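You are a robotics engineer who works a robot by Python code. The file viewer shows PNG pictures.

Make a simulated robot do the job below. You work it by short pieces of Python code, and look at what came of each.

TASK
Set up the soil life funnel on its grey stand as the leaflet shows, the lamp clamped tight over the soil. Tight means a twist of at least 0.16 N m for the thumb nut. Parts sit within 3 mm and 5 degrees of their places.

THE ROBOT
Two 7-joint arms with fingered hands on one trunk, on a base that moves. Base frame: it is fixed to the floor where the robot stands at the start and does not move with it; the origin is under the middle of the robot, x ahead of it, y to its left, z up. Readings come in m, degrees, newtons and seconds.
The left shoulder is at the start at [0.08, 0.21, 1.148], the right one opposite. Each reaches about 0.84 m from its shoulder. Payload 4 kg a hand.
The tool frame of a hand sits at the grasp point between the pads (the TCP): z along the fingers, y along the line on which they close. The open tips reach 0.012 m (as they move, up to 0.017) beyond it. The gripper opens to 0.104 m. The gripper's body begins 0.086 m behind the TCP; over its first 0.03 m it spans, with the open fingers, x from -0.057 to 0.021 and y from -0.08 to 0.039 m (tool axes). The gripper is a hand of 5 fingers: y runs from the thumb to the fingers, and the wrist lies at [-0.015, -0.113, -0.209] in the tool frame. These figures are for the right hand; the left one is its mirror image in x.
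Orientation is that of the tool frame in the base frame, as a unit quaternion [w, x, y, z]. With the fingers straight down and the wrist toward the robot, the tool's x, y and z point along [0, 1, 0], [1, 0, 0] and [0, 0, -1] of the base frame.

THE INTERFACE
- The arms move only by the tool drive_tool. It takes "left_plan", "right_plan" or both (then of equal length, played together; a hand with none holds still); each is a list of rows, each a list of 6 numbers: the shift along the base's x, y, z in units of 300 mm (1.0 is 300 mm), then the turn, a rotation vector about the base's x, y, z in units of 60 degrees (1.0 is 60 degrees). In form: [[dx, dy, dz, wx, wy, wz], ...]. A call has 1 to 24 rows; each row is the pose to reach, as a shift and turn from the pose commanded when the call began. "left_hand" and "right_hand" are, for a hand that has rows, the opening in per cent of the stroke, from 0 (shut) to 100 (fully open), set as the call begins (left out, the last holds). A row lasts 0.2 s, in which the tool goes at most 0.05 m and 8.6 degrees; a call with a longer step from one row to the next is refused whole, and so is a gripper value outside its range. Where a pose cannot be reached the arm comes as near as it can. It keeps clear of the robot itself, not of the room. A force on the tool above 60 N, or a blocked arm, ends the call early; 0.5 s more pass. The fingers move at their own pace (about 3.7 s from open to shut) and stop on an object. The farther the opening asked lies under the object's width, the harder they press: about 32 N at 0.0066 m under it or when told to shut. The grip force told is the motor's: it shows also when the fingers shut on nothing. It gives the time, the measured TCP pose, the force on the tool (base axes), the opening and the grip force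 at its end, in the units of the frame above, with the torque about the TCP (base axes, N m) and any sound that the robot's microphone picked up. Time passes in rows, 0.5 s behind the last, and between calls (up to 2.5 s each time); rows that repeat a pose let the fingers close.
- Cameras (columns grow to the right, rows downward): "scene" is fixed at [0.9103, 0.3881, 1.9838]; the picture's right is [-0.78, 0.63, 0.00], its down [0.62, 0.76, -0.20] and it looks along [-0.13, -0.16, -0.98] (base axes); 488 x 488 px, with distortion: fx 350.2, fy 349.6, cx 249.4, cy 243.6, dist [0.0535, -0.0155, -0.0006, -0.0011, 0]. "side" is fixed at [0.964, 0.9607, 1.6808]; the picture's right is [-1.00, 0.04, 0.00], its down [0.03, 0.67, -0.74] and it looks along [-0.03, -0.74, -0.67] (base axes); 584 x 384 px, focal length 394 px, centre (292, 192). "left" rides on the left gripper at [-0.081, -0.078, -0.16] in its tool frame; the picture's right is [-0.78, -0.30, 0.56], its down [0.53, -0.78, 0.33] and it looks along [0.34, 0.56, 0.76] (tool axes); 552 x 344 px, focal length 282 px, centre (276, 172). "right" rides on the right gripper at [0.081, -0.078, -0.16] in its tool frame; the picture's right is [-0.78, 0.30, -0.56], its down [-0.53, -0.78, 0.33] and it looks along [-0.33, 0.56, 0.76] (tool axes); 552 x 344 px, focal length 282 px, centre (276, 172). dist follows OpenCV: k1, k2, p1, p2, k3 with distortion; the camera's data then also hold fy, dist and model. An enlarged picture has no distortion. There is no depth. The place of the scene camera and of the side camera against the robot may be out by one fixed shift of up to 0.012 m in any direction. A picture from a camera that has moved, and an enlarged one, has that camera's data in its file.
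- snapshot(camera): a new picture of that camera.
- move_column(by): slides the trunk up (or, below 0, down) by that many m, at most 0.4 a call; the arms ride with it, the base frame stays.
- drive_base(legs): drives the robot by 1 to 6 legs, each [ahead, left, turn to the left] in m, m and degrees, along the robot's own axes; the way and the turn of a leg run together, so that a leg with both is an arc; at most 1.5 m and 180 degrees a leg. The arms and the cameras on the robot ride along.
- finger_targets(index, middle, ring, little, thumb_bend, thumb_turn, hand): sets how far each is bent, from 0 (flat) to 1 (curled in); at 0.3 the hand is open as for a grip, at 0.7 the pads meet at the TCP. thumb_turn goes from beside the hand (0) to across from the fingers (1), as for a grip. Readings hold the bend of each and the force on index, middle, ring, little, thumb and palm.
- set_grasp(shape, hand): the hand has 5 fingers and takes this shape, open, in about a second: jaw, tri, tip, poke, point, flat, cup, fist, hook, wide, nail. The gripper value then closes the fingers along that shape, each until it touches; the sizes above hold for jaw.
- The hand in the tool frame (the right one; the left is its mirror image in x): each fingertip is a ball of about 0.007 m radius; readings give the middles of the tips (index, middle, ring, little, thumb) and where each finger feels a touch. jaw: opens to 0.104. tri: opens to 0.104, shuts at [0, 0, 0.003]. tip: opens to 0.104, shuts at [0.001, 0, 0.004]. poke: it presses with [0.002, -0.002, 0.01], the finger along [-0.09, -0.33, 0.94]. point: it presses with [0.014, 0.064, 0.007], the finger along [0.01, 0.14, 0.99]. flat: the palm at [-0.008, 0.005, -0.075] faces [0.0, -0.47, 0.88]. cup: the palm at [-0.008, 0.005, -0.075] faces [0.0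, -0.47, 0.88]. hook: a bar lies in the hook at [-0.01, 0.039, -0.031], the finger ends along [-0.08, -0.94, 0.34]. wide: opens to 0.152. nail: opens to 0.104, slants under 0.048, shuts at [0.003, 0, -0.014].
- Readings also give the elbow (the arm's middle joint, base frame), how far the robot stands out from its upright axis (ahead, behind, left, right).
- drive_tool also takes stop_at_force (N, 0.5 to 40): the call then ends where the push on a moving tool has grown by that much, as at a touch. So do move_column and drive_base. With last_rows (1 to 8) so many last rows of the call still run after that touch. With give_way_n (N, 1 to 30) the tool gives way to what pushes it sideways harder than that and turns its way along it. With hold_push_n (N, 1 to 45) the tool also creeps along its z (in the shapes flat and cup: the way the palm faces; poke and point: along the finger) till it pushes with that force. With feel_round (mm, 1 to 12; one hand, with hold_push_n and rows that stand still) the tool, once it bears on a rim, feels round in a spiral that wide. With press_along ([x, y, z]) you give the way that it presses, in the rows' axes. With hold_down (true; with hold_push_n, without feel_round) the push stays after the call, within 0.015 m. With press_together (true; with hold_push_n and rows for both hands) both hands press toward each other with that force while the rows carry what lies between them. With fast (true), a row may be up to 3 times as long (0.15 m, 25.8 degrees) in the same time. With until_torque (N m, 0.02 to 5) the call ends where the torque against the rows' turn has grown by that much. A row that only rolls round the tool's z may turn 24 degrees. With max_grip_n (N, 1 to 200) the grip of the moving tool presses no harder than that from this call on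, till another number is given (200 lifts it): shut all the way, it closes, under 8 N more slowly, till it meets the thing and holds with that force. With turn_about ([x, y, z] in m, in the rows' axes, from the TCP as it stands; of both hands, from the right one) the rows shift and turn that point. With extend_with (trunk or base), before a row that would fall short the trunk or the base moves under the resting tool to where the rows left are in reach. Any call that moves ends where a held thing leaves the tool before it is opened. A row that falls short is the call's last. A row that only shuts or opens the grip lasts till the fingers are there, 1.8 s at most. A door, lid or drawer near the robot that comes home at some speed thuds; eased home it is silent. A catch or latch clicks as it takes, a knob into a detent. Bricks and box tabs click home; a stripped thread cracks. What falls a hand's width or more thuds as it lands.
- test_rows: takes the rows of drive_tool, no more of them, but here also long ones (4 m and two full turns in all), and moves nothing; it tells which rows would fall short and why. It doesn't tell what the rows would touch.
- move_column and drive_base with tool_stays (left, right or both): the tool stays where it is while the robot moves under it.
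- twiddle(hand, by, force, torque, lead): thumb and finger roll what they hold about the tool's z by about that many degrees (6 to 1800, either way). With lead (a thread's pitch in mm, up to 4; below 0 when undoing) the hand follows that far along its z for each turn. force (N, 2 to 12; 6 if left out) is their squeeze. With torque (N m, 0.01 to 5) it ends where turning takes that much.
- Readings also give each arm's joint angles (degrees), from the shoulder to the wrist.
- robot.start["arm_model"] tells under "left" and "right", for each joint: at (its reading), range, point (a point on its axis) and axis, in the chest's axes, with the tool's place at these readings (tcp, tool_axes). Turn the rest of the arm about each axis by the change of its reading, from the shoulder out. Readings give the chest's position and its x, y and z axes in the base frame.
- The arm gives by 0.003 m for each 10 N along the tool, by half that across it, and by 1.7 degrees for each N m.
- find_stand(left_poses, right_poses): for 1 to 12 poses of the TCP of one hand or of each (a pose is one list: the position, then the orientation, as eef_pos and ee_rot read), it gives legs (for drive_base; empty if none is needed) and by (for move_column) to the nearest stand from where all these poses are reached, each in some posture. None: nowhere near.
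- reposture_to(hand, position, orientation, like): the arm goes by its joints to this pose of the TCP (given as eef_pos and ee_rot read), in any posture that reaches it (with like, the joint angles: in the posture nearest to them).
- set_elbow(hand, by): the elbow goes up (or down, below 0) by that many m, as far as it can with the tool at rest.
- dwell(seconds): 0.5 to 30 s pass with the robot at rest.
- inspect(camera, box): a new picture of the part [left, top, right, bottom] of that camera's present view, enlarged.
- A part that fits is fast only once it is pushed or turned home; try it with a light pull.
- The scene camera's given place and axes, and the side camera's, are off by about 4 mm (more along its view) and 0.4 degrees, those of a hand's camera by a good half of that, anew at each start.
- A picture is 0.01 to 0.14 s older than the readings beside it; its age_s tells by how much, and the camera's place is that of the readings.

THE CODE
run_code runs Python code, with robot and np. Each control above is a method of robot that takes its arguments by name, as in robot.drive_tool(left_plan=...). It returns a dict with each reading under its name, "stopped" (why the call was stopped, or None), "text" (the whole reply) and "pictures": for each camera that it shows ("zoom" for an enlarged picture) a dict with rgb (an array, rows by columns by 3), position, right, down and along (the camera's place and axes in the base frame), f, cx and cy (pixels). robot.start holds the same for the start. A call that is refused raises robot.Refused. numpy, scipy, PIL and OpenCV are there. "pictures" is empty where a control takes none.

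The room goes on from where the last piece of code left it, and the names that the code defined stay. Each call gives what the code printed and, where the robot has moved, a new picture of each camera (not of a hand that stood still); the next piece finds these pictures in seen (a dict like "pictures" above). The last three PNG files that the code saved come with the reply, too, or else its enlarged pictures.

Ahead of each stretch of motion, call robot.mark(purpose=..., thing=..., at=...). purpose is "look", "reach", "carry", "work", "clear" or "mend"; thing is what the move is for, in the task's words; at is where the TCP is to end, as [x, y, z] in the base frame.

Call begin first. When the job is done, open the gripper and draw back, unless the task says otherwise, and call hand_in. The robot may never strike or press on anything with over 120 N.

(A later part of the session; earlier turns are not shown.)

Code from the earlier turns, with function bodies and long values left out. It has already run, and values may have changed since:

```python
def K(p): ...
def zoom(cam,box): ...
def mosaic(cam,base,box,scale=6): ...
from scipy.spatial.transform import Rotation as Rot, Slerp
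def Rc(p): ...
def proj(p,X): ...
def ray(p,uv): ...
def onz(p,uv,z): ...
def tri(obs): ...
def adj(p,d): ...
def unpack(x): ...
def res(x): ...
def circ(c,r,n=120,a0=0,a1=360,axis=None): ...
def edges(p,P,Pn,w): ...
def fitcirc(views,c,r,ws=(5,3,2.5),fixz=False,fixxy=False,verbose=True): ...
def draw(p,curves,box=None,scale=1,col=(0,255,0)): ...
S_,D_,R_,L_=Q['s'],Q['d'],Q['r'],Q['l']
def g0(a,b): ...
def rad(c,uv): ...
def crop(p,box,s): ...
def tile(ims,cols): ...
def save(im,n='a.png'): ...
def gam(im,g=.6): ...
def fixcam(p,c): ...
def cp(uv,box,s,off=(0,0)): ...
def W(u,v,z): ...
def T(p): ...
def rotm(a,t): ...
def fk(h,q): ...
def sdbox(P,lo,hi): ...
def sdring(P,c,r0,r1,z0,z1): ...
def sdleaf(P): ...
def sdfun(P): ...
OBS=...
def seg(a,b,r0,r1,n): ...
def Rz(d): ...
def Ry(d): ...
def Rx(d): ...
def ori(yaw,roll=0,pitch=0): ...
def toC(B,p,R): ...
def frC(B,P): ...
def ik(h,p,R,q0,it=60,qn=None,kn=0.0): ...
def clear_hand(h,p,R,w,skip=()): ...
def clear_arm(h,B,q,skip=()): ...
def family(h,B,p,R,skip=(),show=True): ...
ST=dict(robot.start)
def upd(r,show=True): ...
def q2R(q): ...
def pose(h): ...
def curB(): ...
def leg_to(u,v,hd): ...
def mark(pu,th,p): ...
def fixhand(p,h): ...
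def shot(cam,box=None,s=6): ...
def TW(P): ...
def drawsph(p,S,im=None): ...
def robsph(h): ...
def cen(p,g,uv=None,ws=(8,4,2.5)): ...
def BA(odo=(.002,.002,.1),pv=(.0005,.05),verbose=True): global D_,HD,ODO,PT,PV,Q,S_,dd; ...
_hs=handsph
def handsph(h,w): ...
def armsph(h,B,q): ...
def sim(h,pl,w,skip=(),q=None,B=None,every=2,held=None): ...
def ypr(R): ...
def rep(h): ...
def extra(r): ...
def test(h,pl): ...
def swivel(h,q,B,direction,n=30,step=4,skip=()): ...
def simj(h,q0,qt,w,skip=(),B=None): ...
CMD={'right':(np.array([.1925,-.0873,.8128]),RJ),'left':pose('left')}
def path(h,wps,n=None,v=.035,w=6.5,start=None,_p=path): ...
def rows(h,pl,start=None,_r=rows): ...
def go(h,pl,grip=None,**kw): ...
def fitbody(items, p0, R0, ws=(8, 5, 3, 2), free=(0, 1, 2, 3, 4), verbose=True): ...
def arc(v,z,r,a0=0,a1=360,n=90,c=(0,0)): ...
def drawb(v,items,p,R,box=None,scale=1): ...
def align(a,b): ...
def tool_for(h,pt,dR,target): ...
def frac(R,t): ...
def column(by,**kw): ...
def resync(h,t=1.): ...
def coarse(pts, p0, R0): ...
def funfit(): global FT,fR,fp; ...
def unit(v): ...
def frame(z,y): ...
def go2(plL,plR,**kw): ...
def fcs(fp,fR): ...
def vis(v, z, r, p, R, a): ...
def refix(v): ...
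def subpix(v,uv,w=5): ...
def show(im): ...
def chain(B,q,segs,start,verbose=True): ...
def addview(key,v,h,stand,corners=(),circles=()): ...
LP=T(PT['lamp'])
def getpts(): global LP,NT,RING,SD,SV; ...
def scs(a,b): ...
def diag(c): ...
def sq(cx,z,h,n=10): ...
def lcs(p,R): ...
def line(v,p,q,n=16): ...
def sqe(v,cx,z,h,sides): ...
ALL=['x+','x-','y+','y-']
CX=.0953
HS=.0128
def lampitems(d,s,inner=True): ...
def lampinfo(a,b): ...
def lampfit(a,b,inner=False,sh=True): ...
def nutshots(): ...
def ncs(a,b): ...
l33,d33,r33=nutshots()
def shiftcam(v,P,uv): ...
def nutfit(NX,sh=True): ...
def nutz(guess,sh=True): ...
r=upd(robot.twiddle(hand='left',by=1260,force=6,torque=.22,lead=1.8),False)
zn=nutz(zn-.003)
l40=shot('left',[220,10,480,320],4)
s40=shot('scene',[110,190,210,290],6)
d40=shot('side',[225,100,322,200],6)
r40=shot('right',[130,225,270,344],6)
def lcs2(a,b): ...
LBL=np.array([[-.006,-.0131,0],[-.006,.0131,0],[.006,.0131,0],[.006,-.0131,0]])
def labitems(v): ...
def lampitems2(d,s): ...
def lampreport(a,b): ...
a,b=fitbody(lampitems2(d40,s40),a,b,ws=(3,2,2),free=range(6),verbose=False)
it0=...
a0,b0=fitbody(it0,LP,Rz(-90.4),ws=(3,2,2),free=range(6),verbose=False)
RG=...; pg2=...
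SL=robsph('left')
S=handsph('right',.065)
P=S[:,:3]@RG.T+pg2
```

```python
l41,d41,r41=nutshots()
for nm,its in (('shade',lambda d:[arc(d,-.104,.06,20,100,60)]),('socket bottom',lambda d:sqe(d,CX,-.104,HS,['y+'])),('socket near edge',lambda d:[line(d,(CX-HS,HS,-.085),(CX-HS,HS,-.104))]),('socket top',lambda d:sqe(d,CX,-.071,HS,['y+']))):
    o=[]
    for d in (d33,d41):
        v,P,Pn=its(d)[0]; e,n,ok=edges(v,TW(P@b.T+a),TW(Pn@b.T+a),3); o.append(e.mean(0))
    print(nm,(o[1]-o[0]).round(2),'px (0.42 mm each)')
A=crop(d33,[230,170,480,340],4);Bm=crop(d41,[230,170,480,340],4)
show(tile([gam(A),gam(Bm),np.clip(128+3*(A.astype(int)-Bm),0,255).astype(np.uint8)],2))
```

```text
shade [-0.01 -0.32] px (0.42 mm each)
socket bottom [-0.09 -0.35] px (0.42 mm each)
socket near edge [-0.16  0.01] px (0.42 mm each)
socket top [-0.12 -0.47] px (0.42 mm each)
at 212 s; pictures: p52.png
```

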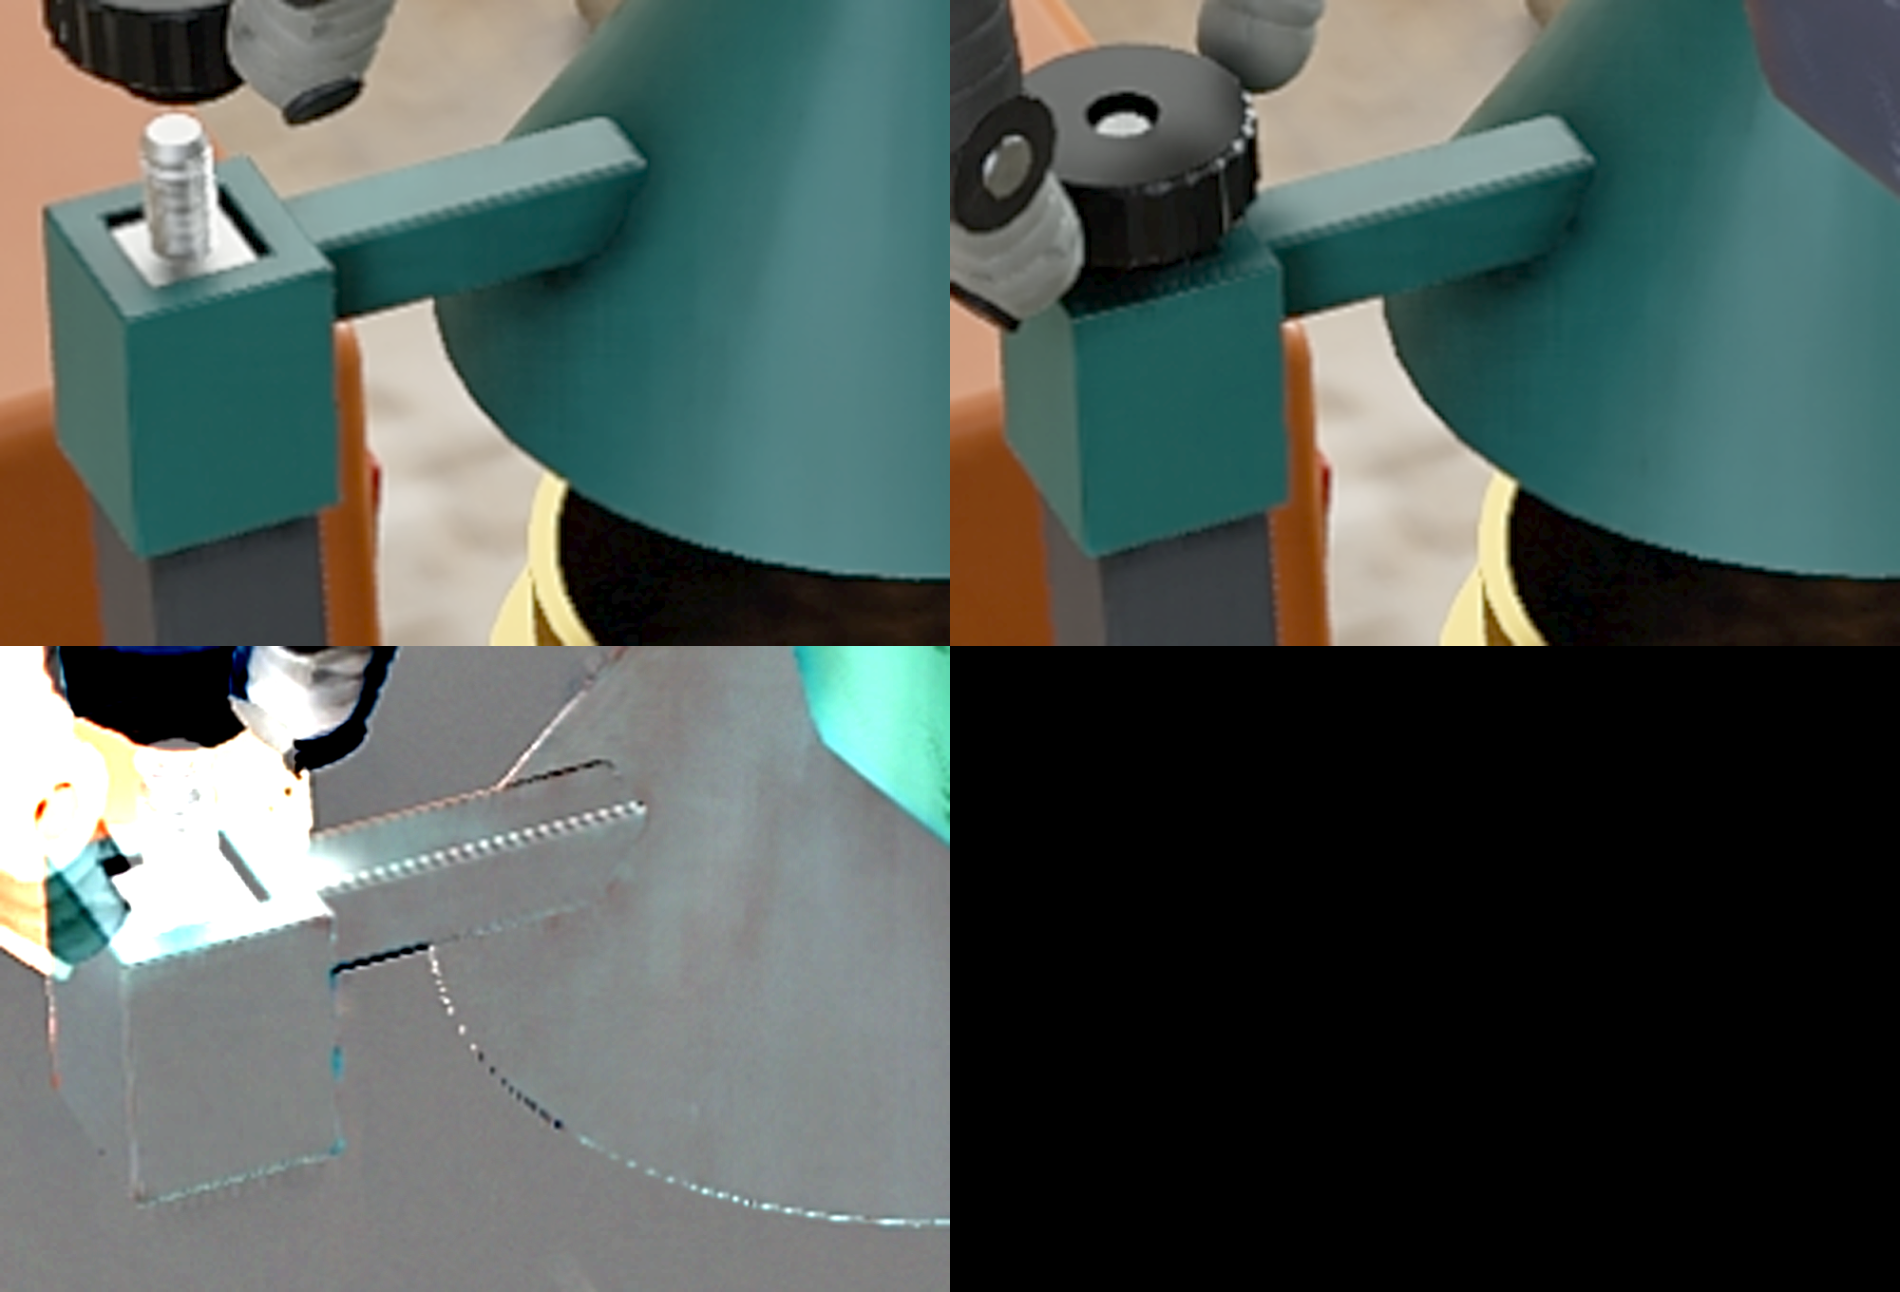

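```python
import inspect as _i
s=shot('scene',[110,190,210,290],6); d=shot('side',[225,100,322,200],6)
a,b=fitbody(lampitems2(d,s),a,b,ws=(5,3,2),free=range(6),verbose=False); lampreport(a,b)
f1=shot('side',[160,60,400,300],3); f2=shot('scene',[60,130,280,350],3)
show(f1['rgb']); show(f2['rgb']); show(d['rgb'])
```

```text
socket bottom [ 0.0957 -0.0012  1.0467] top [ 0.0947 -0.0013  1.0797] rot [ 0.16 -1.76 -0.16]
   socket [ 0.7 -0.3 -0.6] 1.0 mm
   shade [ 0.8 -0.4 -3.5] 3.6 mm
   middle [-0.8 -0.5 -2.8] 3.0 mm
   top [-2.4 -0.7 -3.5] 4.4 mm
at 212 s; pictures: p53.png, p54.png, p55.png
```

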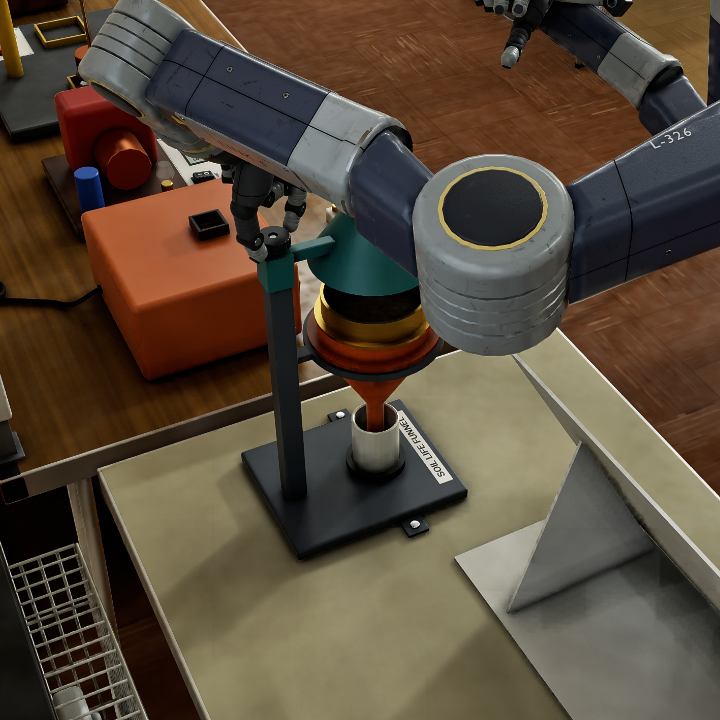

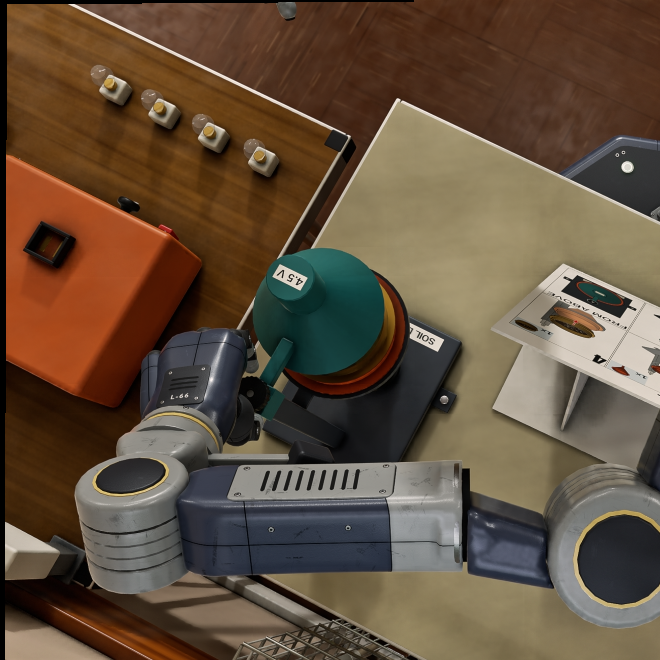

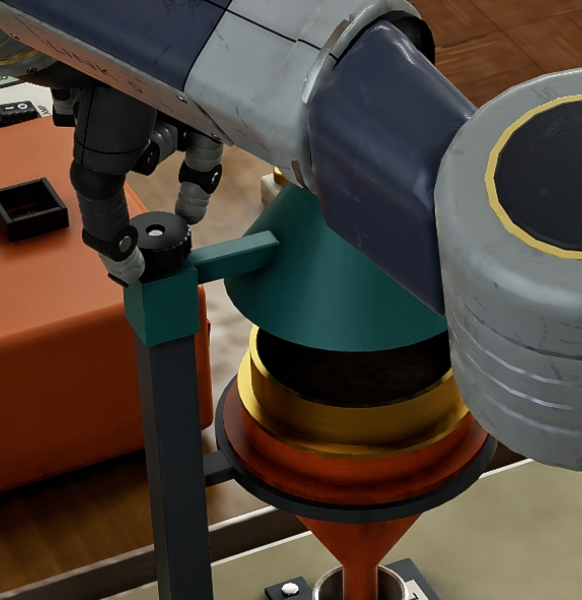

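```python
print([k for k in ST if k.startswith('right')])
for k in ST:
    if k.startswith('right') and ('tip' in k or 'finger' in k): print(k,ST[k])
print(list(OBS))
print(pose('right'),CMD['right'])
```

```text
['right_eef_pos', 'right_ee_rot', 'right_contact_force', 'right_wrist_torque', 'right_gripper_width', 'right_finger_force', 'right_shape', 'right_bend', 'right_finger forces', 'right_fingertips', 'right_joint angles', 'right_elbow', "right joints allow a turn about the tool's z of", 'right_mean force', 'right_touch']
right_finger_force 0.0
right_finger forces [0.0, 0.1, 0.0, 0.0, 0.0, 0.0]
right_fingertips [[0.0085, 0.0309, 0.0046], [-0.0084, 0.0304, 0.0039], [-0.0257, -0.0071, -0.0551], [-0.0361, -0.0079, -0.0622], [0.0002, -0.0321, 0.0023]]
['table', 'bench', 'psu', 'psu2', 'bulbs', 'wall', 'wall2', 'leaf', 'gusset', 'sbase', 'seat', 'post', 'stud', 'ring', 'jar', 'sieve', 'lamp', 'fun2']
(array([-0.2118, -0.1242,  1.1656]), array([[-0.7403,  0.1704,  0.6504],
       [ 0.6723,  0.1885,  0.7158],
       [-0.0006,  0.9672, -0.2541]])) (array([-0.2118, -0.1242,  1.1656]), array([[-0.7403,  0.1704,  0.6504],
       [ 0.6723,  0.1885,  0.7158],
       [-0.0006,  0.9672, -0.2541]]))
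at 212 s; pictures: none, as the robot has not moved
```

```python
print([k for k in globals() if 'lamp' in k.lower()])
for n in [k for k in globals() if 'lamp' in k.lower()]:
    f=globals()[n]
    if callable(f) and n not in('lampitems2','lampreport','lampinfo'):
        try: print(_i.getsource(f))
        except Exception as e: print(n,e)
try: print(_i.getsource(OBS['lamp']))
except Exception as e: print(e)
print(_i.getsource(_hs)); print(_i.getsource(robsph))
print(a,b)
rim=a+b@np.array([-.059,0,-.104]); print('rim',rim)
Rr=CMD['right'][1]; th=np.array(ST['right_fingertips'][4])
tip=np.array([-.058,0,rim[2]-.007-.007])
p1=tip-Rr@th; print(p1)
for t in ST['right_fingertips']: 
    x=p1+Rr@np.array(t); print(x.round(4),np.hypot(*x[:2]).round(4))
r=shot('right',[0,0,552,344],2); show(r['rgb'])
```

```text
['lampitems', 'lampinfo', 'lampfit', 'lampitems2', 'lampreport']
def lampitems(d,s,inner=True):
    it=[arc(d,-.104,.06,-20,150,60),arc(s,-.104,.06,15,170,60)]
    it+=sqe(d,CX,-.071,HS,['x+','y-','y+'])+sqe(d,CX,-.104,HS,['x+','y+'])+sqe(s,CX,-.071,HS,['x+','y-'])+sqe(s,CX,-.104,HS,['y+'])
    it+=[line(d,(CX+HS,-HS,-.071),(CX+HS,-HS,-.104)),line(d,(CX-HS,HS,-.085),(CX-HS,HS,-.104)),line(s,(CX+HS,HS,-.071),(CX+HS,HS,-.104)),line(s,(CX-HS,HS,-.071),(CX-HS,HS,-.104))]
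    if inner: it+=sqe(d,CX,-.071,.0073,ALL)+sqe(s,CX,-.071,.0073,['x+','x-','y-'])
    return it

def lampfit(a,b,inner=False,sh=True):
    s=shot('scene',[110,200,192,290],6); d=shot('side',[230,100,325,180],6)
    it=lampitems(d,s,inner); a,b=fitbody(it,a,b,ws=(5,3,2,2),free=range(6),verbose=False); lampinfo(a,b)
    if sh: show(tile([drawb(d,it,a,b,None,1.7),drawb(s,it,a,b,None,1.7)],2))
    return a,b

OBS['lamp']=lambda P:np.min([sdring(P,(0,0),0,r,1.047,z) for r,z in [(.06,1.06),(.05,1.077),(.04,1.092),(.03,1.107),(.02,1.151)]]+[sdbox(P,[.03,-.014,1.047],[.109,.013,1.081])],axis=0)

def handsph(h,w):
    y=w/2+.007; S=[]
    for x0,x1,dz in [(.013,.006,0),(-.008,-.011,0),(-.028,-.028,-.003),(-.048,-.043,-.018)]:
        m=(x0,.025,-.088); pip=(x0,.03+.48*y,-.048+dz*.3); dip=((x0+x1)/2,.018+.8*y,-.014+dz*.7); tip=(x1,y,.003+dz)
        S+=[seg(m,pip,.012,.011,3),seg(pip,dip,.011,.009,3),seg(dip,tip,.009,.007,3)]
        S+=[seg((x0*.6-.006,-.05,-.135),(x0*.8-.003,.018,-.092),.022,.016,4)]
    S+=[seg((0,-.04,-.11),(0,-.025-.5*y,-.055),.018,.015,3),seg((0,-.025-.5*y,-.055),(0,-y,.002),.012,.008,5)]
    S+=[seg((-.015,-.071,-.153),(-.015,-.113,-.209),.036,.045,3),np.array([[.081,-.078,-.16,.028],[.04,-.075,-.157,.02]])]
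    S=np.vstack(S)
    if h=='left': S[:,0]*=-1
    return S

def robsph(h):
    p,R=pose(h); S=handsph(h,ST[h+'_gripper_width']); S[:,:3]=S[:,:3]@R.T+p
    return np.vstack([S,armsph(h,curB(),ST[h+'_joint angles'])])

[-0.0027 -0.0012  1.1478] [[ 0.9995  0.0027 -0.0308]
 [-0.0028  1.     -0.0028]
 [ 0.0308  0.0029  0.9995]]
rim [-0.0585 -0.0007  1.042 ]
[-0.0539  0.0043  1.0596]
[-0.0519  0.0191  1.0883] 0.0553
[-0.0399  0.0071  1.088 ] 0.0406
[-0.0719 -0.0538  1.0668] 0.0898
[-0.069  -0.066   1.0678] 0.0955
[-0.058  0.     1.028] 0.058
at 212 s; pictures: p56.png
```

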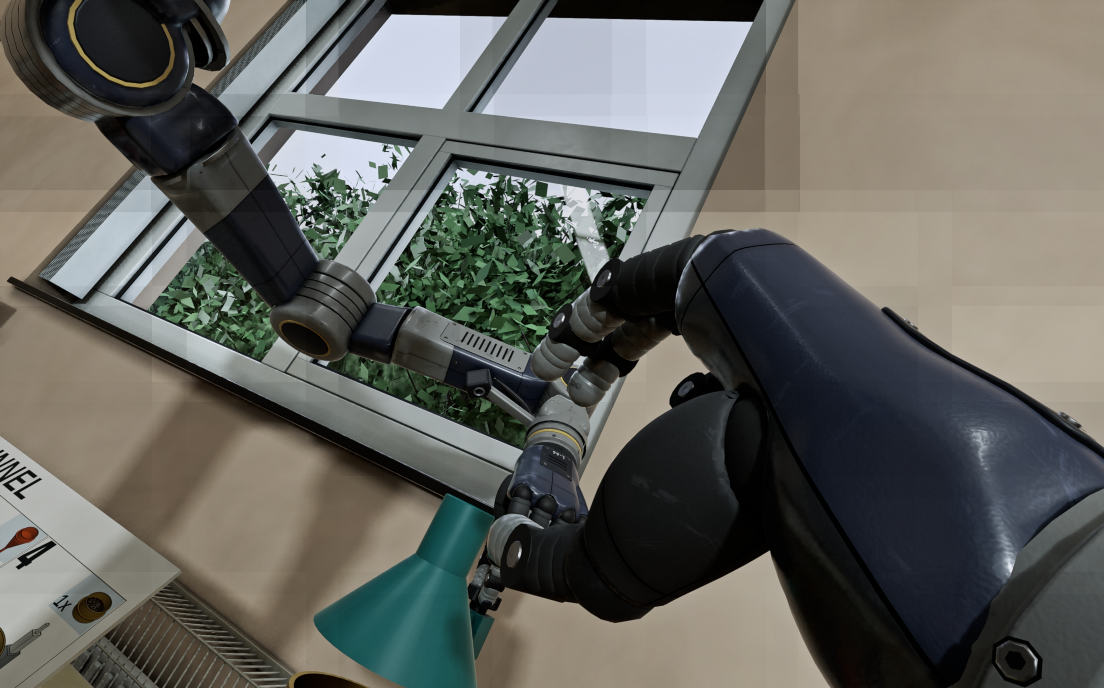

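```python
LS=robsph('left')
OBS['LEFT']=lambda P:(np.linalg.norm(P[:,None,:]-LS[None,:,:3],axis=2)-LS[None,:,3]).min(1)
print([j['range'] for j in robot.start['arm_model']['right']['joints']] if 'joints' in robot.start['arm_model']['right'] else robot.start['arm_model']['right'])
th=np.array([0,-.046,.002])
for yaw,pit in ((48,75),(48,80),(35,78),(25,78)):
    R1=ori(yaw,0,pit); p1=tip-R1@th; dirn=np.array([np.cos(np.radians(yaw)),np.sin(np.radians(yaw)),0])
    pl=path('right',[(p1-.04*np.array([.9,.43,0])+[0,0,.002],R1),(p1,R1)],v=.028)
    print('---',yaw,pit,len(pl)); sim('right',pl,.076,skip=('lamp',),every=3)
    S=handsph('right',.076)
    def cone(P):
        Q=(P-a)@b; r=np.hypot(Q[:,0],Q[:,1]); z=Q[:,2]
        prof=np.vstack([np.linspace([.06,-.104],[.02,-.038],40),np.linspace([.02,-.038],[.02,0],20),np.linspace([.02,0],[0,0],10)])
        return np.linalg.norm(np.c_[r,z][:,None]-prof[None],axis=2).min(1)
    print([ (round(float((cone(S[:,:3]@R.T+p)-S[:,3]).min()),4),int((cone(S[:,:3]@R.T+p)-S[:,3]).argmin())) for p,R in pl[-6:]])
    c=cone(S[:,:3]@R1.T+p1)-S[:,3]; print('fingers',c[:26].min().round(4),'thumb',c[52:60].round(4))
```

```text
{'at': [-26.27, 100.03, 24.51, 62.56, -42.35, -115.5, -12.24], 'range': [[-107.0, 107.0], [-66.0, 124.0], [-147.0, 147.0], [2.0, 147.0], [-164.0, 164.0], [-115.0, 115.0], [-172.0, 172.0]], 'point': [[0.0766, -0.2117, 0.07], [0.0768, -0.2116, 0.0], [0.1562, -0.1724, 0.016], [0.3408, -0.072, 0.0353], [0.3678, -0.1024, 0.1245], [0.4579, -0.1417, 0.3033], [0.5002, -0.1416, 0.2476]], 'axis': [[0.0028, 0.0014, -1.0], [0.4426, -0.8967, 0.0], [0.8825, 0.4356, 0.1772], [0.4687, -0.7834, -0.4083], [0.4413, -0.1928, 0.8764], [-0.1691, -0.977, -0.1297], [0.6054, 0.0009, -0.7959]], 'slides': [False, False, False, False, False, False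, False], 'tcp': [0.5723, -0.1264, 0.0946], 'tool_axes': [[0.0003, 1.0, 0.0014], [1.0, -0.0003, 0.0045], [0.0045, 0.0014, -1.0]]}
--- 48 75 11
0 [-0.207 -0.119  1.16 ] [  65.    7.  -19.   95.  123. -114.  -66.] err 0.000 hand 0.216 sieve arm 0.234 table [-0.43 -0.02  1.03] 
3 [-0.17  -0.076  1.119] [  61.   -0.  -23.   93.  115. -111.  -77.] err 0.000 hand 0.150 sieve arm 0.215 bulbs [-0.43  0.02  1.03] 
6 [-0.119 -0.031  1.083] [  55.   -4.  -29.   89.  110. -103.  -89.] err 0.000 hand 0.077 sieve arm 0.161 bulbs [-0.44  0.03  1.03] 
9 [-0.06   0.004  1.073] [ 48.   0. -38.  84. 112. -88. -96.] err 0.000 hand 0.018 sieve arm 0.143 bulbs [-0.44  0.01  1.03] 
10 [-0.051  0.007  1.073] [ 47.   1. -39.  84. 113. -86. -97.] err 0.000 hand 0.015 sieve arm 0.143 bulbs [-0.44  0.    1.02] 
[(0.0856, 59), (0.063, 59), (0.0406, 59), (0.0185, 59), (0.0027, 34), (-0.0058, 34)]
fingers 0.0069 thumb [0.0759 0.0516 0.0287 0.0317 0.0206 0.0106 0.0039 0.0051]
--- 48 80 11
0 [-0.207 -0.119  1.16 ] [  65.    7.  -19.   94.  123. -114.  -66.] err 0.000 hand 0.216 sieve arm 0.234 table [-0.43 -0.02  1.03] 
3 [-0.171 -0.077  1.119] [  61.   -0.  -23.   92.  116. -111.  -78.] err 0.000 hand 0.150 sieve arm 0.209 bulbs [-0.43  0.02  1.03] 
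6 [-0.12  -0.033  1.084] [  55.   -3.  -29.   86.  113. -103.  -91.] err 0.000 hand 0.077 sieve arm 0.148 bulbs [-0.44  0.03  1.03] 
9 [-0.062  0.001  1.074] [  48.    1.  -38.   80.  118.  -90. -100.] err 0.000 hand 0.018 sieve arm 0.126 bulbs [-0.44  0.01  1.02] 
10 [-0.054  0.004  1.074] [  47.    2.  -40.   80.  119.  -88. -101.] err 0.000 hand 0.015 sieve arm 0.126 bulbs [-0.44 -0.    1.02] 
[(0.0854, 59), (0.0628, 59), (0.0401, 59), (0.0182, 59), (0.0065, 59), (0.0002, 34)]
fingers 0.0103 thumb [0.0768 0.0526 0.03   0.033  0.0218 0.0119 0.005  0.0051]
--- 35 78 11
0 [-0.207 -0.119  1.16 ] [  65.    7.  -19.   95.  123. -114.  -66.] err 0.000 hand 0.216 sieve arm 0.234 table [-0.43 -0.02  1.02] 
3 [-0.17  -0.078  1.119] [  63.   -3.  -21.   95.  114. -110.  -78.] err 0.000 hand 0.150 sieve arm 0.218 bulbs [-0.43  0.03  1.03] 
6 [-0.119 -0.033  1.084] [  59.  -12.  -27.   93.  108. -100.  -93.] err 0.000 hand 0.077 sieve arm 0.169 bulbs [-0.44  0.07  1.03] 
9 [-0.06   0.001  1.074] [  56.  -12.  -37.   90.  108.  -86. -102.] err 0.000 hand 0.018 sieve arm 0.153 bulbs [-0.44  0.07  1.04] 
10 [-0.052  0.004  1.073] [  55.  -11.  -39.   89.  109.  -84. -103.] err 0.000 hand 0.015 sieve arm 0.153 bulbs [-0.45  0.07  1.03] 
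[(0.0854, 59), (0.0628, 59), (0.0403, 59), (0.0183, 59), (0.0065, 59), (0.0019, 34)]
fingers 0.0068 thumb [0.0826 0.0578 0.0341 0.0371 0.0252 0.0142 0.0057 0.0051]
--- 25 78 11
0 [-0.207 -0.119  1.16 ] [  65.    7.  -19.   95.  123. -114.  -66.] err 0.000 hand 0.216 sieve arm 0.234 table [-0.43 -0.02  1.02] 
3 [-0.169 -0.078  1.119] [  64.   -6.  -20.   97.  113. -109.  -79.] err 0.000 hand 0.150 sieve arm 0.223 bulbs [-0.43  0.05  1.03] 
6 [-0.118 -0.034  1.084] [ 62. -18. -25.  97. 106. -98. -96.] err 0.000 hand 0.077 sieve arm 0.184 bulbs [-0.43  0.11  1.05] 
9 [-0.059 -0.     1.074] [  61.  -23.  -36.   95.  104.  -84. -107.] err 0.000 hand 0.018 sieve arm 0.170 ring [-0.44  0.13  1.05] 
10 [-0.051  0.003  1.073] [  61.  -22.  -38.   94.  104.  -82. -108.] err 0.000 hand 0.015 sieve arm 0.161 ring [-0.44  0.12  1.05] 
[(0.0854, 59), (0.0627, 59), (0.0402, 59), (0.0183, 59), (0.0065, 59), (0.0051, 59)]
fingers 0.0065 thumb [0.0861 0.0609 0.0368 0.0398 0.0275 0.0159 0.0065 0.0051]
at 212 s; pictures: none, as the robot has not moved
```

```python
R1=ori(42,0,80); p1=tip-R1@th
pl=path('right',[(p1-.04*np.array([.9,.43,0])+[0,0,.002],R1),(p1,R1)],v=.024)
sim('right',pl,.076,skip=('lamp',),every=4)
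a0,b0=a.copy(),b.copy(); s0,d0=s,d
mark('reach','lamp',p1)
r=go('right',pl,grip=73)
def tipsT(h): 
    p,R=pose(h); return p+np.array(ST[h+'_fingertips'])@R.T
print(tipsT('right'))
rr0=shot('right',[100,60,400,340],3); show(gam(rr0['rgb'],.7))
```

```text
0 [-0.208 -0.119  1.161] [  65.    7.  -19.   95.  123. -114.  -66.] err 0.000 hand 0.217 sieve arm 0.234 table [-0.43 -0.02  1.03] 
4 [-0.161 -0.069  1.111] [  61.   -3.  -23.   93.  114. -110.  -81.] err 0.000 hand 0.136 sieve arm 0.200 bulbs [-0.43  0.03  1.03] 
8 [-0.095 -0.017  1.076] [ 55.  -8. -32.  87. 112. -97. -97.] err 0.000 hand 0.048 sieve arm 0.141 bulbs [-0.44  0.05  1.03] 
11 [-0.054  0.004  1.074] [  51.   -4.  -40.   84.  115.  -86. -102.] err 0.000 hand 0.015 sieve arm 0.134 bulbs [-0.44  0.03  1.03] 
t 215.2 stopped None | right [-0.054   0.0052  1.0741] yaw/roll/pitch [42.52 -0.47 80.15] F [-0.3  0.7  1. ] M [ 0.01  0.02 -0.01] w 0.0739 grip 0.1 [0.1, 0.0, 0.1, 0.0, 0.0, 0.1]
   q [49.3, -5.1, -37.4, 84.8, 115.0, -87.3, -102.1] elbow [-0.443  0.037  1.03 ] chest z 1.3252 tips [[0.0081, 0.0438, 0.0042], [-0.0091, 0.0445, 0.0035], [-0.0257, -0.0071, -0.0551], [-0.0361, -0.0079, -0.0622], [-0.0003, -0.0463, 0.004]]
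   > right joints allow a turn about the tool's z of: [50.0, -100.0]
   meas-cmd [-0.0005  0.0012  0.0005]
[[-0.0508  0.019   1.1165]
 [-0.0397  0.0059  1.1174]
 [-0.078  -0.0511  1.0766]
 [-0.0763 -0.0636  1.077 ]
 [-0.0567  0.0023  1.0278]]
at 215 s; pictures: scene, right, side, p57.png
```

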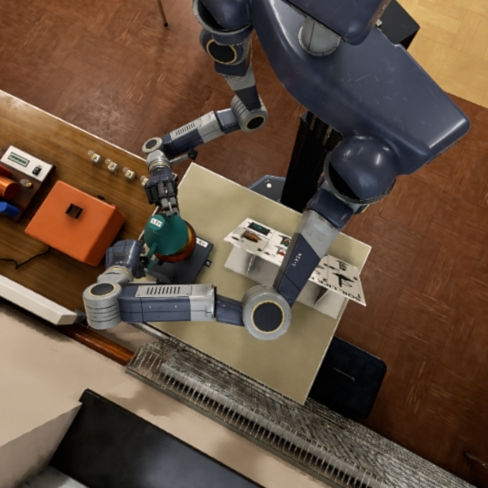

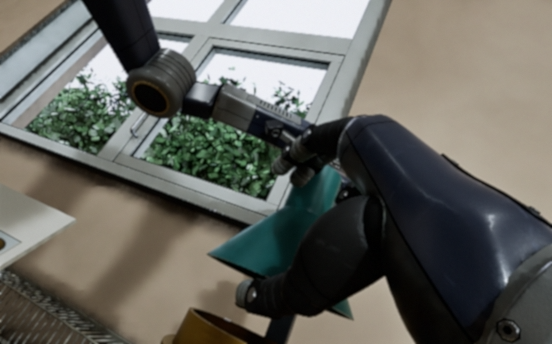

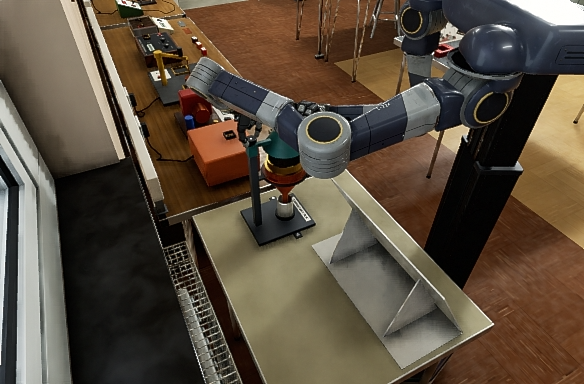

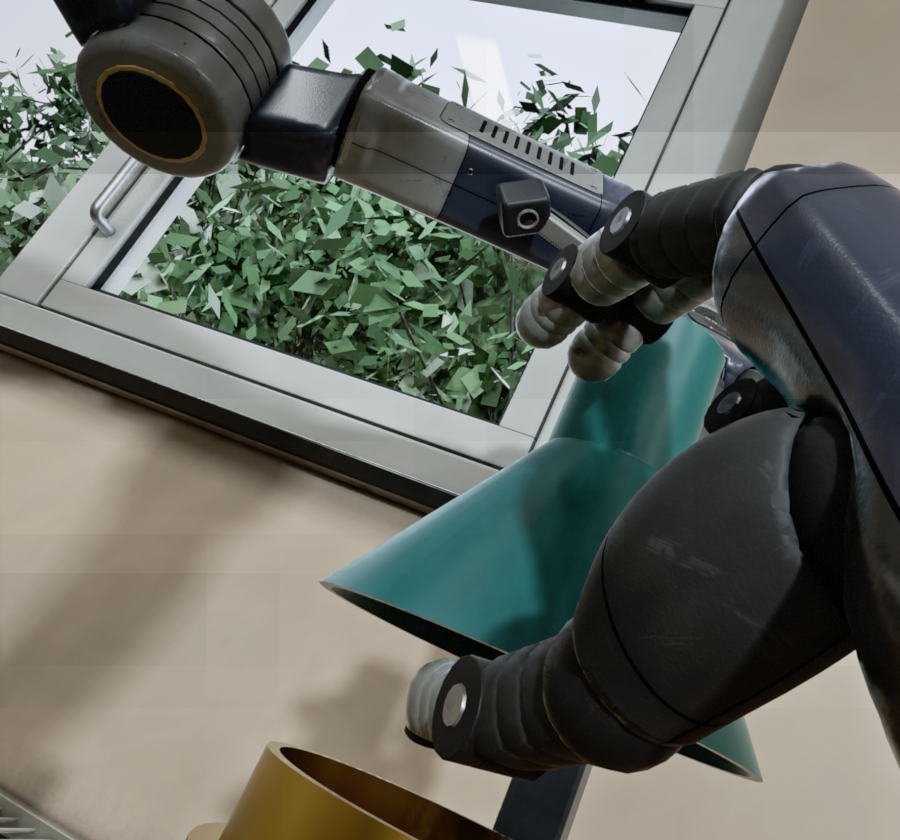

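```python
p,R=CMD['right']; p2=p+[0,0,.012]
pl=[(p+[0,0,z],R) for z in (.0025,.0045,.006,.0072,.0084,.0096,.0108,.012,.012,.012)]
mark('work','lamp',p2)
r=go('right',pl,stop_at_force=4)
print(tipsT('right')[4],ST.get('right_touch'),ST.get('right_mean force'))
s=shot('scene',[110,190,210,290],6); d=shot('side',[225,100,322,200],6)
a,b=fitbody(lampitems2(d,s),a,b,ws=(8,5,3,2),free=range(6),verbose=False); lampreport(a,b)
rr1=shot('right',[100,60,400,340],3); show(gam(rr1['rgb'],.7))
it=lampitems2(d,s); show(tile([drawb(d,it,a,b,None,1.3),drawb(s,it,a,b,None,1.3)],2))
```

```text
t 217.7 stopped None | right [-0.0532  0.005   1.0863] yaw/roll/pitch [42.52 -0.47 80.15] F [-0.4 -0.2 -1.1] M [0.01 0.02 0.  ] w 0.0755 grip 0.0 [0.0, 0.1, 0.0, 0.1, 1.2, 0.0]
   q [49.1, -5.4, -37.3, 87.3, 114.7, -86.3, -100.1] elbow [-0.443  0.034  1.028] chest z 1.3252 tips [[0.0081, 0.0438, 0.0042], [-0.0091, 0.0445, 0.0035], [-0.0257, -0.0071, -0.0551], [-0.0361, -0.0079, -0.0622], [-0.0003, -0.0463, 0.004]]
   > left_mean force: [0.0, 0.12, 0.08]
   > right_mean force: [-0.12, 0.08, -1.19]
   > right_touch: [-, -, -, -, [-0.0004, -0.0399, -0.0018]]
   > right joints allow a turn about the tool's z of: [50.0, -110.0]
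   meas-cmd [0.0003 0.0009 0.0007]
[-0.056  0.002  1.04 ] [None, None, None, None, [-0.0004, -0.0399, -0.0018]] [-0.12, 0.08, -1.19]
socket bottom [ 0.0952 -0.0012  1.0466] top [ 0.0955 -0.0012  1.0796] rot [ 0.12  0.68 -0.57]
   socket [ 0.2 -0.3 -0.7] 0.8 mm
   shade [0.2 0.3 0.4] 0.5 mm
   middle [0.8 0.  0.1] 0.8 mm
   top [1.4 0.1 0.4] 1.5 mm
at 218 s; pictures: scene, right, side, p58.png, p59.png
```

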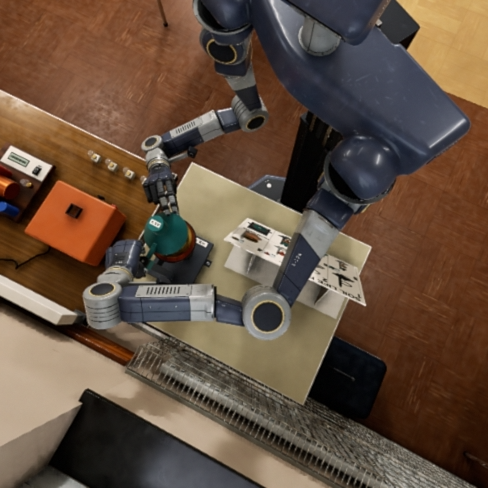

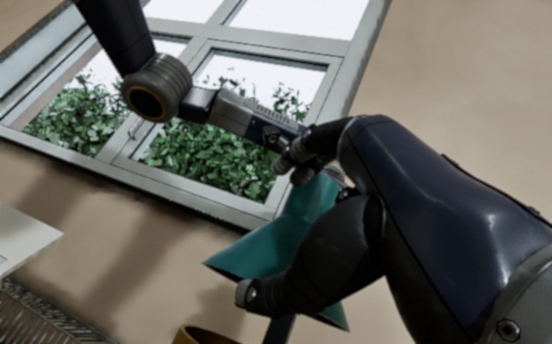

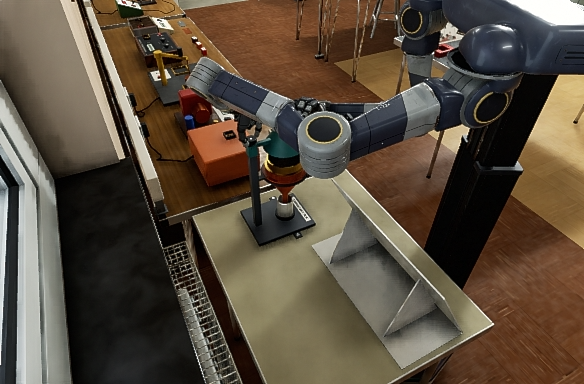

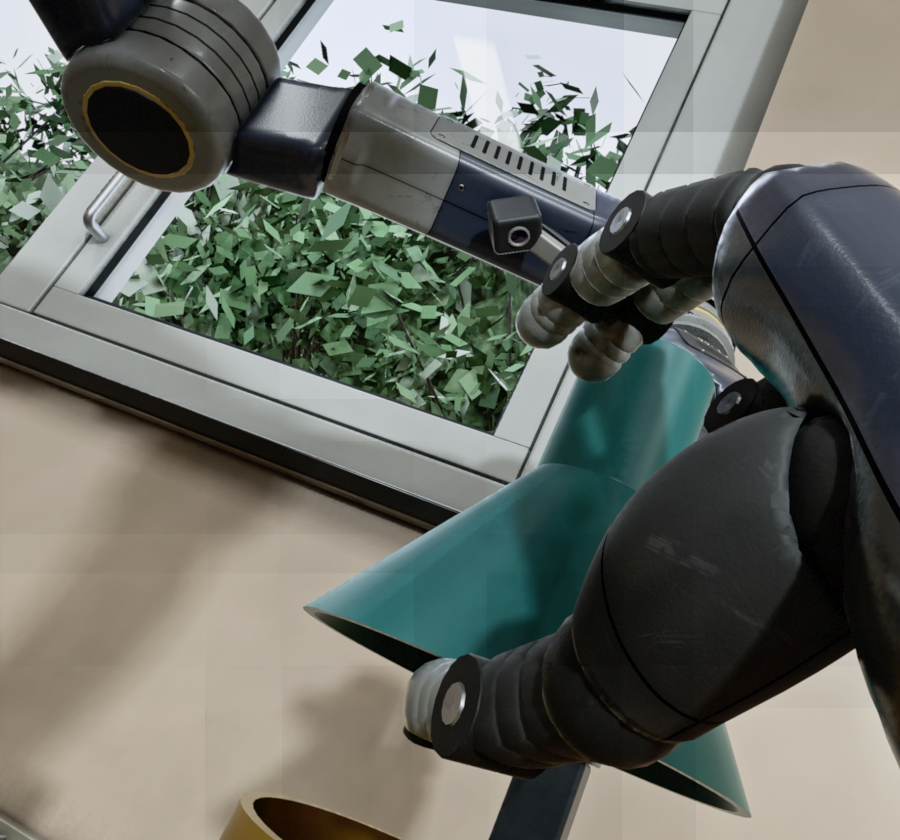

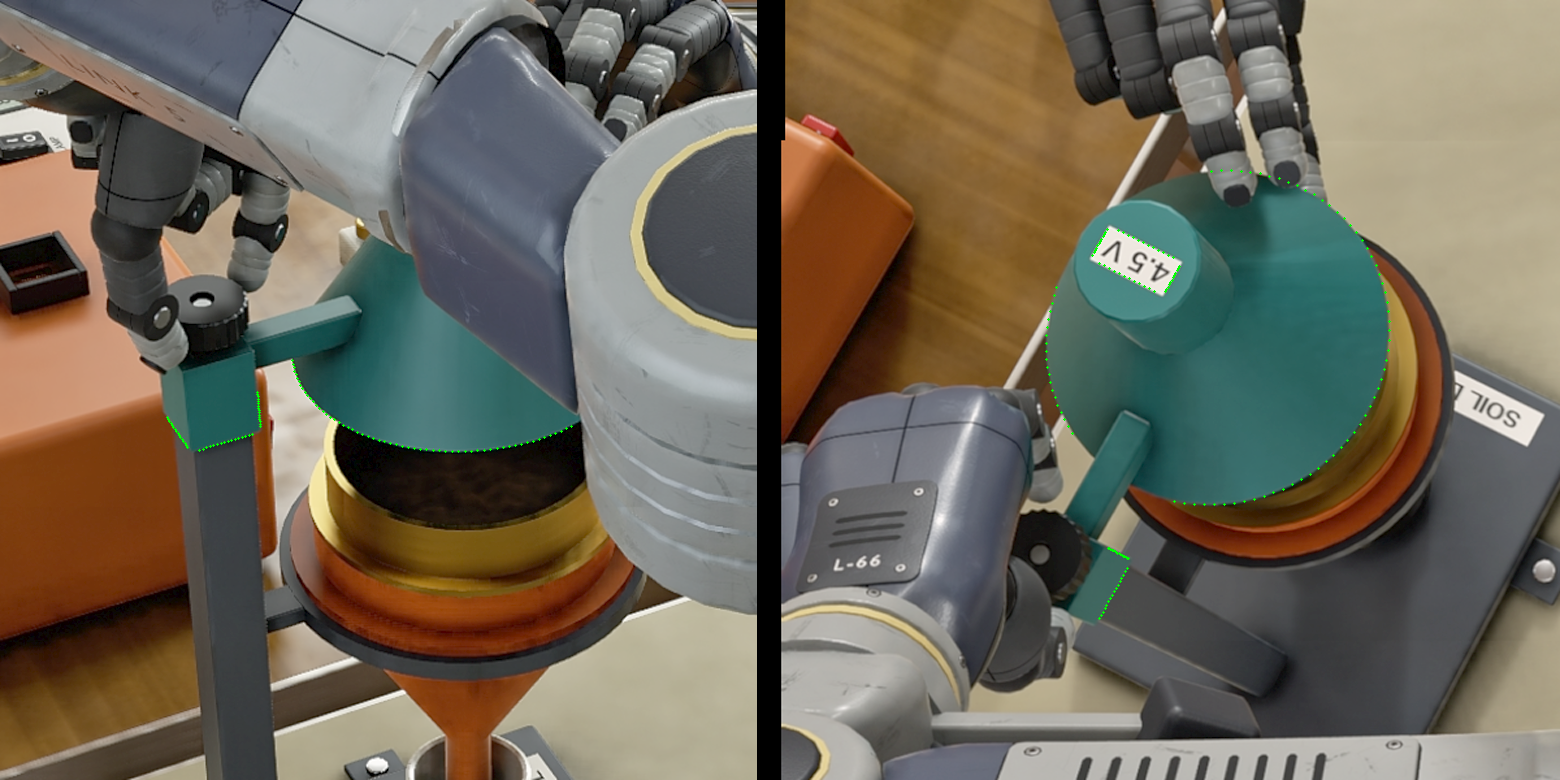

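```python
CMD['left']=pose('left'); pL,RL=CMD['left']; print(pL,ypr(RL),ST["left joints allow a turn about the tool's z of"],ST['left_joint angles'],ST['left_fingertips'])
print(tipsT('left'))
del OBS['LEFT']
RS=robsph('right'); OBS['RIGHT']=lambda P:(np.linalg.norm(P[:,None,:]-RS[None,:,:3],axis=2)-RS[None,:,3]).min(1)
sim('left',[(pL,Rz(-x)@RL) for x in range(0,91,10)],.035,skip=('stud','post'),every=1)
print()
sim('left',[(pL,Rz(x)@RL) for x in range(0,91,10)],.035,skip=('stud','post'),every=1)
z=nutz(1.0974)
```

```text
[0.0937 0.0007 1.0971] [-146.61    0.03    0.11] [120.0, -170.0] [16.6, 81.3, -76.3, 52.2, 111.5, -90.8, -82.6] [[0.0001, 0.0249, 0.0045], [0.0094, -0.0039, -0.0475], [0.0249, -0.0075, -0.0552], [0.0367, -0.0083, -0.0619], [0.0007, -0.0251, 0.0036]]
[[ 0.073  -0.0131  1.0926]
 [ 0.1022 -0.0049  1.1446]
 [ 0.1138 -0.0158  1.1523]
 [ 0.1209 -0.0252  1.159 ]
 [ 0.1151  0.014   1.0935]]
0 [0.094 0.001 1.097] [ 15.  81. -76.  49. 112. -91. -84.] err 0.000 hand 0.006 lamp arm 0.142 wall2 [0.07 0.32 1.28] 
1 [0.094 0.001 1.097] [ 11.  83. -77.  42. 112. -98. -95.] err 0.000 hand 0.006 lamp arm 0.135 wall2 [0.06 0.3  1.28] 
2 [0.094 0.001 1.097] [   6.   84.  -77.   35.  112. -104. -105.] err 0.000 hand 0.006 lamp arm 0.131 wall2 [0.06 0.27 1.29] 
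3 [0.094 0.001 1.097] [   1.   85.  -79.   27.  111. -110. -117.] err 0.000 hand 0.006 lamp arm 0.131 wall2 [0.05 0.25 1.3 ] 
4 [0.094 0.001 1.097] [  -5.   86.  -81.   19.  109. -115. -129.] err 0.000 hand 0.006 lamp arm 0.134 wall2 [0.04 0.22 1.3 ] 
5 [0.094 0.001 1.097] [ -12.   93. -143.   12.  163. -115. -146.] err 0.000 hand 0.006 lamp arm 0.141 wall2 [0.01 0.18 1.36] 
6 [0.094 0.001 1.097] [ -14.   94. -147.   14.  162. -115. -154.] err 0.007 hand 0.006 lamp arm 0.153 lamp [0.   0.18 1.36] 
7 [0.094 0.001 1.097] [ -15.   95. -147.   17.  157. -115. -163.] err 0.011 hand 0.003 lamp arm 0.150 lamp [-0.    0.17  1.37] 
8 [0.094 0.001 1.097] [ -17.   96. -147.   19.  152. -115. -171.] err 0.012 hand -0.001 lamp arm 0.147 lamp [-0.01  0.17  1.37] 
9 [0.094 0.001 1.097] [ -19.   98. -147.   22.  148. -115. -172.] err 0.030 hand 0.001 lamp arm 0.144 lamp [-0.02  0.16  1.38] 

0 [0.094 0.001 1.097] [ 15.  81. -76.  49. 112. -91. -84.] err 0.000 hand 0.006 lamp arm 0.142 wall2 [0.07 0.32 1.28] 
1 [0.094 0.001 1.097] [ 20.  80. -77.  56. 110. -85. -74.] err 0.000 hand 0.006 lamp arm 0.151 wall2 [0.07 0.34 1.27] 
2 [0.094 0.001 1.097] [ 24.  80. -78.  63. 108. -78. -63.] err 0.000 hand 0.006 lamp arm 0.164 wall2 [0.07 0.36 1.27] 
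3 [0.094 0.001 1.097] [ 27.  79. -79.  69. 105. -72. -51.] err 0.000 hand 0.007 lamp arm 0.179 wall2 [0.07 0.38 1.27] 
4 [0.094 0.001 1.097] [ 30.  80. -81.  75. 100. -66. -38.] err 0.000 hand 0.008 lamp arm 0.175 lamp [0.07 0.4  1.27] 
5 [0.094 0.001 1.097] [ 32.  81. -84.  81.  95. -60. -24.] err 0.000 hand 0.009 lamp arm 0.167 lamp [0.07 0.41 1.28] 
6 [0.094 0.001 1.097] [ 33.  83. -87.  85.  88. -56.  -8.] err 0.000 hand 0.009 lamp arm 0.159 lamp [0.07 0.41 1.29] 
7 [0.094 0.001 1.097] [ 34.  85. -89.  89.  80. -54.   9.] err 0.000 hand 0.008 lamp arm 0.150 lamp [0.07 0.42 1.3 ] 
8 [0.094 0.001 1.097] [ 33.  87. -91.  92.  72. -54.  26.] err 0.000 hand 0.007 lamp arm 0.141 lamp [0.07 0.41 1.31] 
9 [0.094 0.001 1.097] [ 31.  88. -93.  95.  64. -58.  43.] err 0.000 hand 0.008 lamp arm 0.133 lamp [0.07 0.4  1.32] 
nut top z 1.0974 (px off axis 0.4)
at 218 s; pictures: p60.png
```

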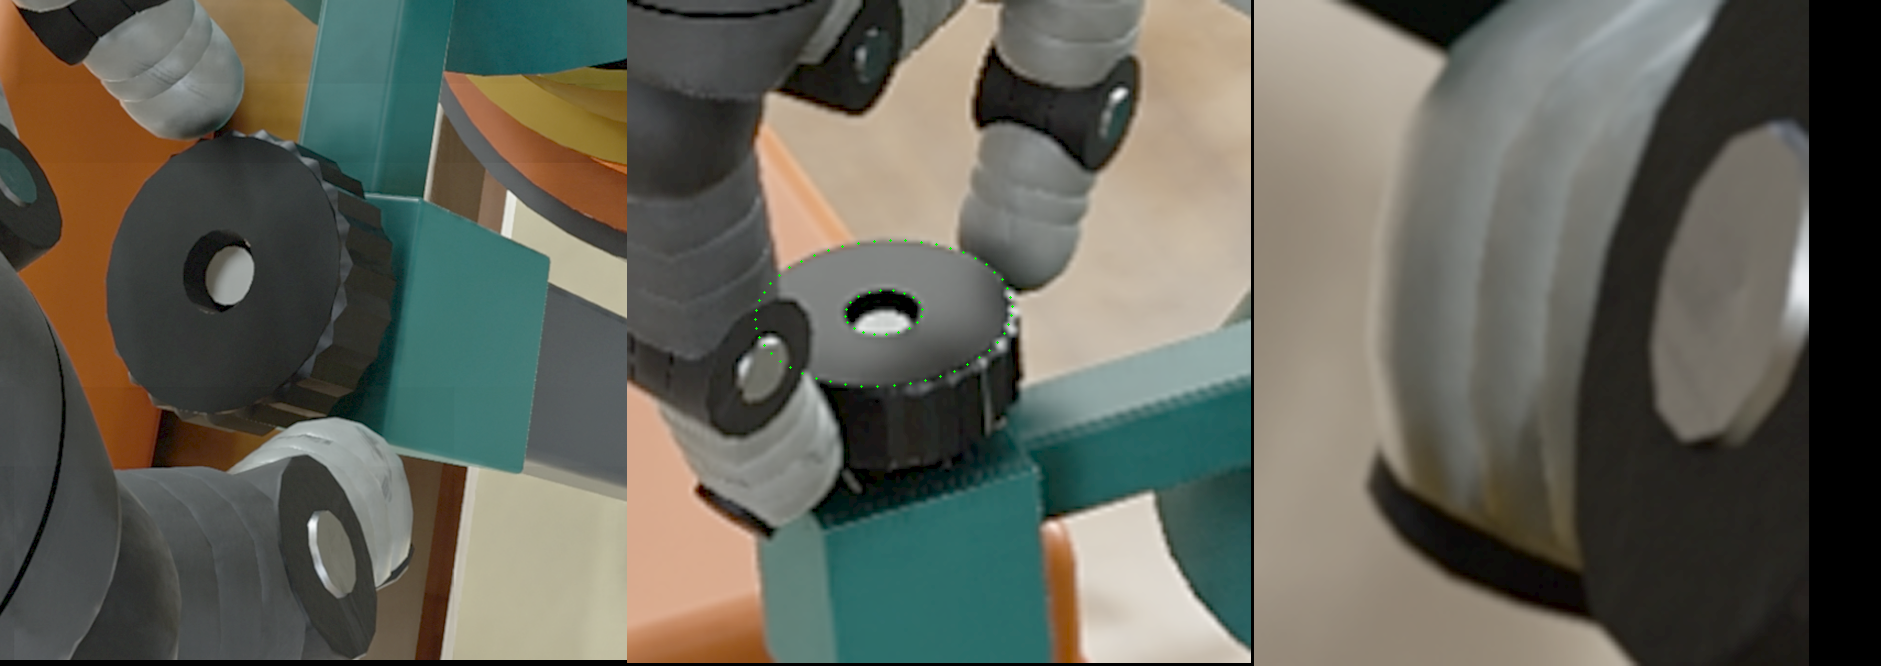

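```python
pN=np.array([.095,-.001,1.0968])
pl=path('left',[(pN,ori(-72))],w=8)
mark('reach','thumb nut',pN)
r=go('left',pl,grip=37)
print(tipsT('left')[[0,4]], tipsT('left')[[0,4]].mean(0)); rep('right')
l0=shot('left',[220,150,340,300],6); show(gam(l0['rgb'],.5))
```

```text
t 221.2 stopped None | left [ 0.0954 -0.0017  1.0964] yaw/roll/pitch [-72.11  -0.04   0.11] F [ 0.2 -0.3 -0.6] M [0.04 0.02 0.01] w 0.0384 grip 0.1 [0.0, 0.0, 0.0, 0.0, 0.0, 0.0]
   q [33.5, 85.2, -89.3, 91.9, 74.5, -55.1, 17.8] elbow [0.074 0.41  1.299] chest z 1.3252 tips [[0.0009, 0.026, 0.0034], [0.0094, -0.0039, -0.0475], [0.0249, -0.0075, -0.0552], [0.0367, -0.0083, -0.0619], [0.0007, -0.0272, 0.0027]]
   > right_touch: [-, -, -, -, [-0.0003, -0.0413, -0.0014]]
   > left joints allow a turn about the tool's z of: [120.0, -170.0]
   meas-cmd [ 0.0004 -0.0007 -0.0004]
[[ 0.1042 -0.0262  1.093 ]
 [ 0.0877  0.0243  1.0936]] [ 0.0959 -0.0009  1.0933]
t 221.2 stopped None | right [-0.0529  0.0052  1.0863] yaw/roll/pitch [42.6  -0.39 80.15] F [ 0.  -0.2 -1.4] M [ 0.    0.   -0.01] w 0.0721 grip 0.1 [0.0, 0.0, 0.1, 0.0, 1.1, 0.1]
   q [49.1, -5.4, -37.3, 87.1, 114.8, -86.3, -100.2] elbow [-0.443  0.034  1.028] chest z 1.3252 tips [[0.0081, 0.0438, 0.0042], [-0.0091, 0.0445, 0.0035], [-0.0257, -0.0071, -0.0551], [-0.0361, -0.0079, -0.0622], [-0.0005, -0.0457, 0.002]]
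at 221 s; pictures: scene, right, left, side, p61.png
```

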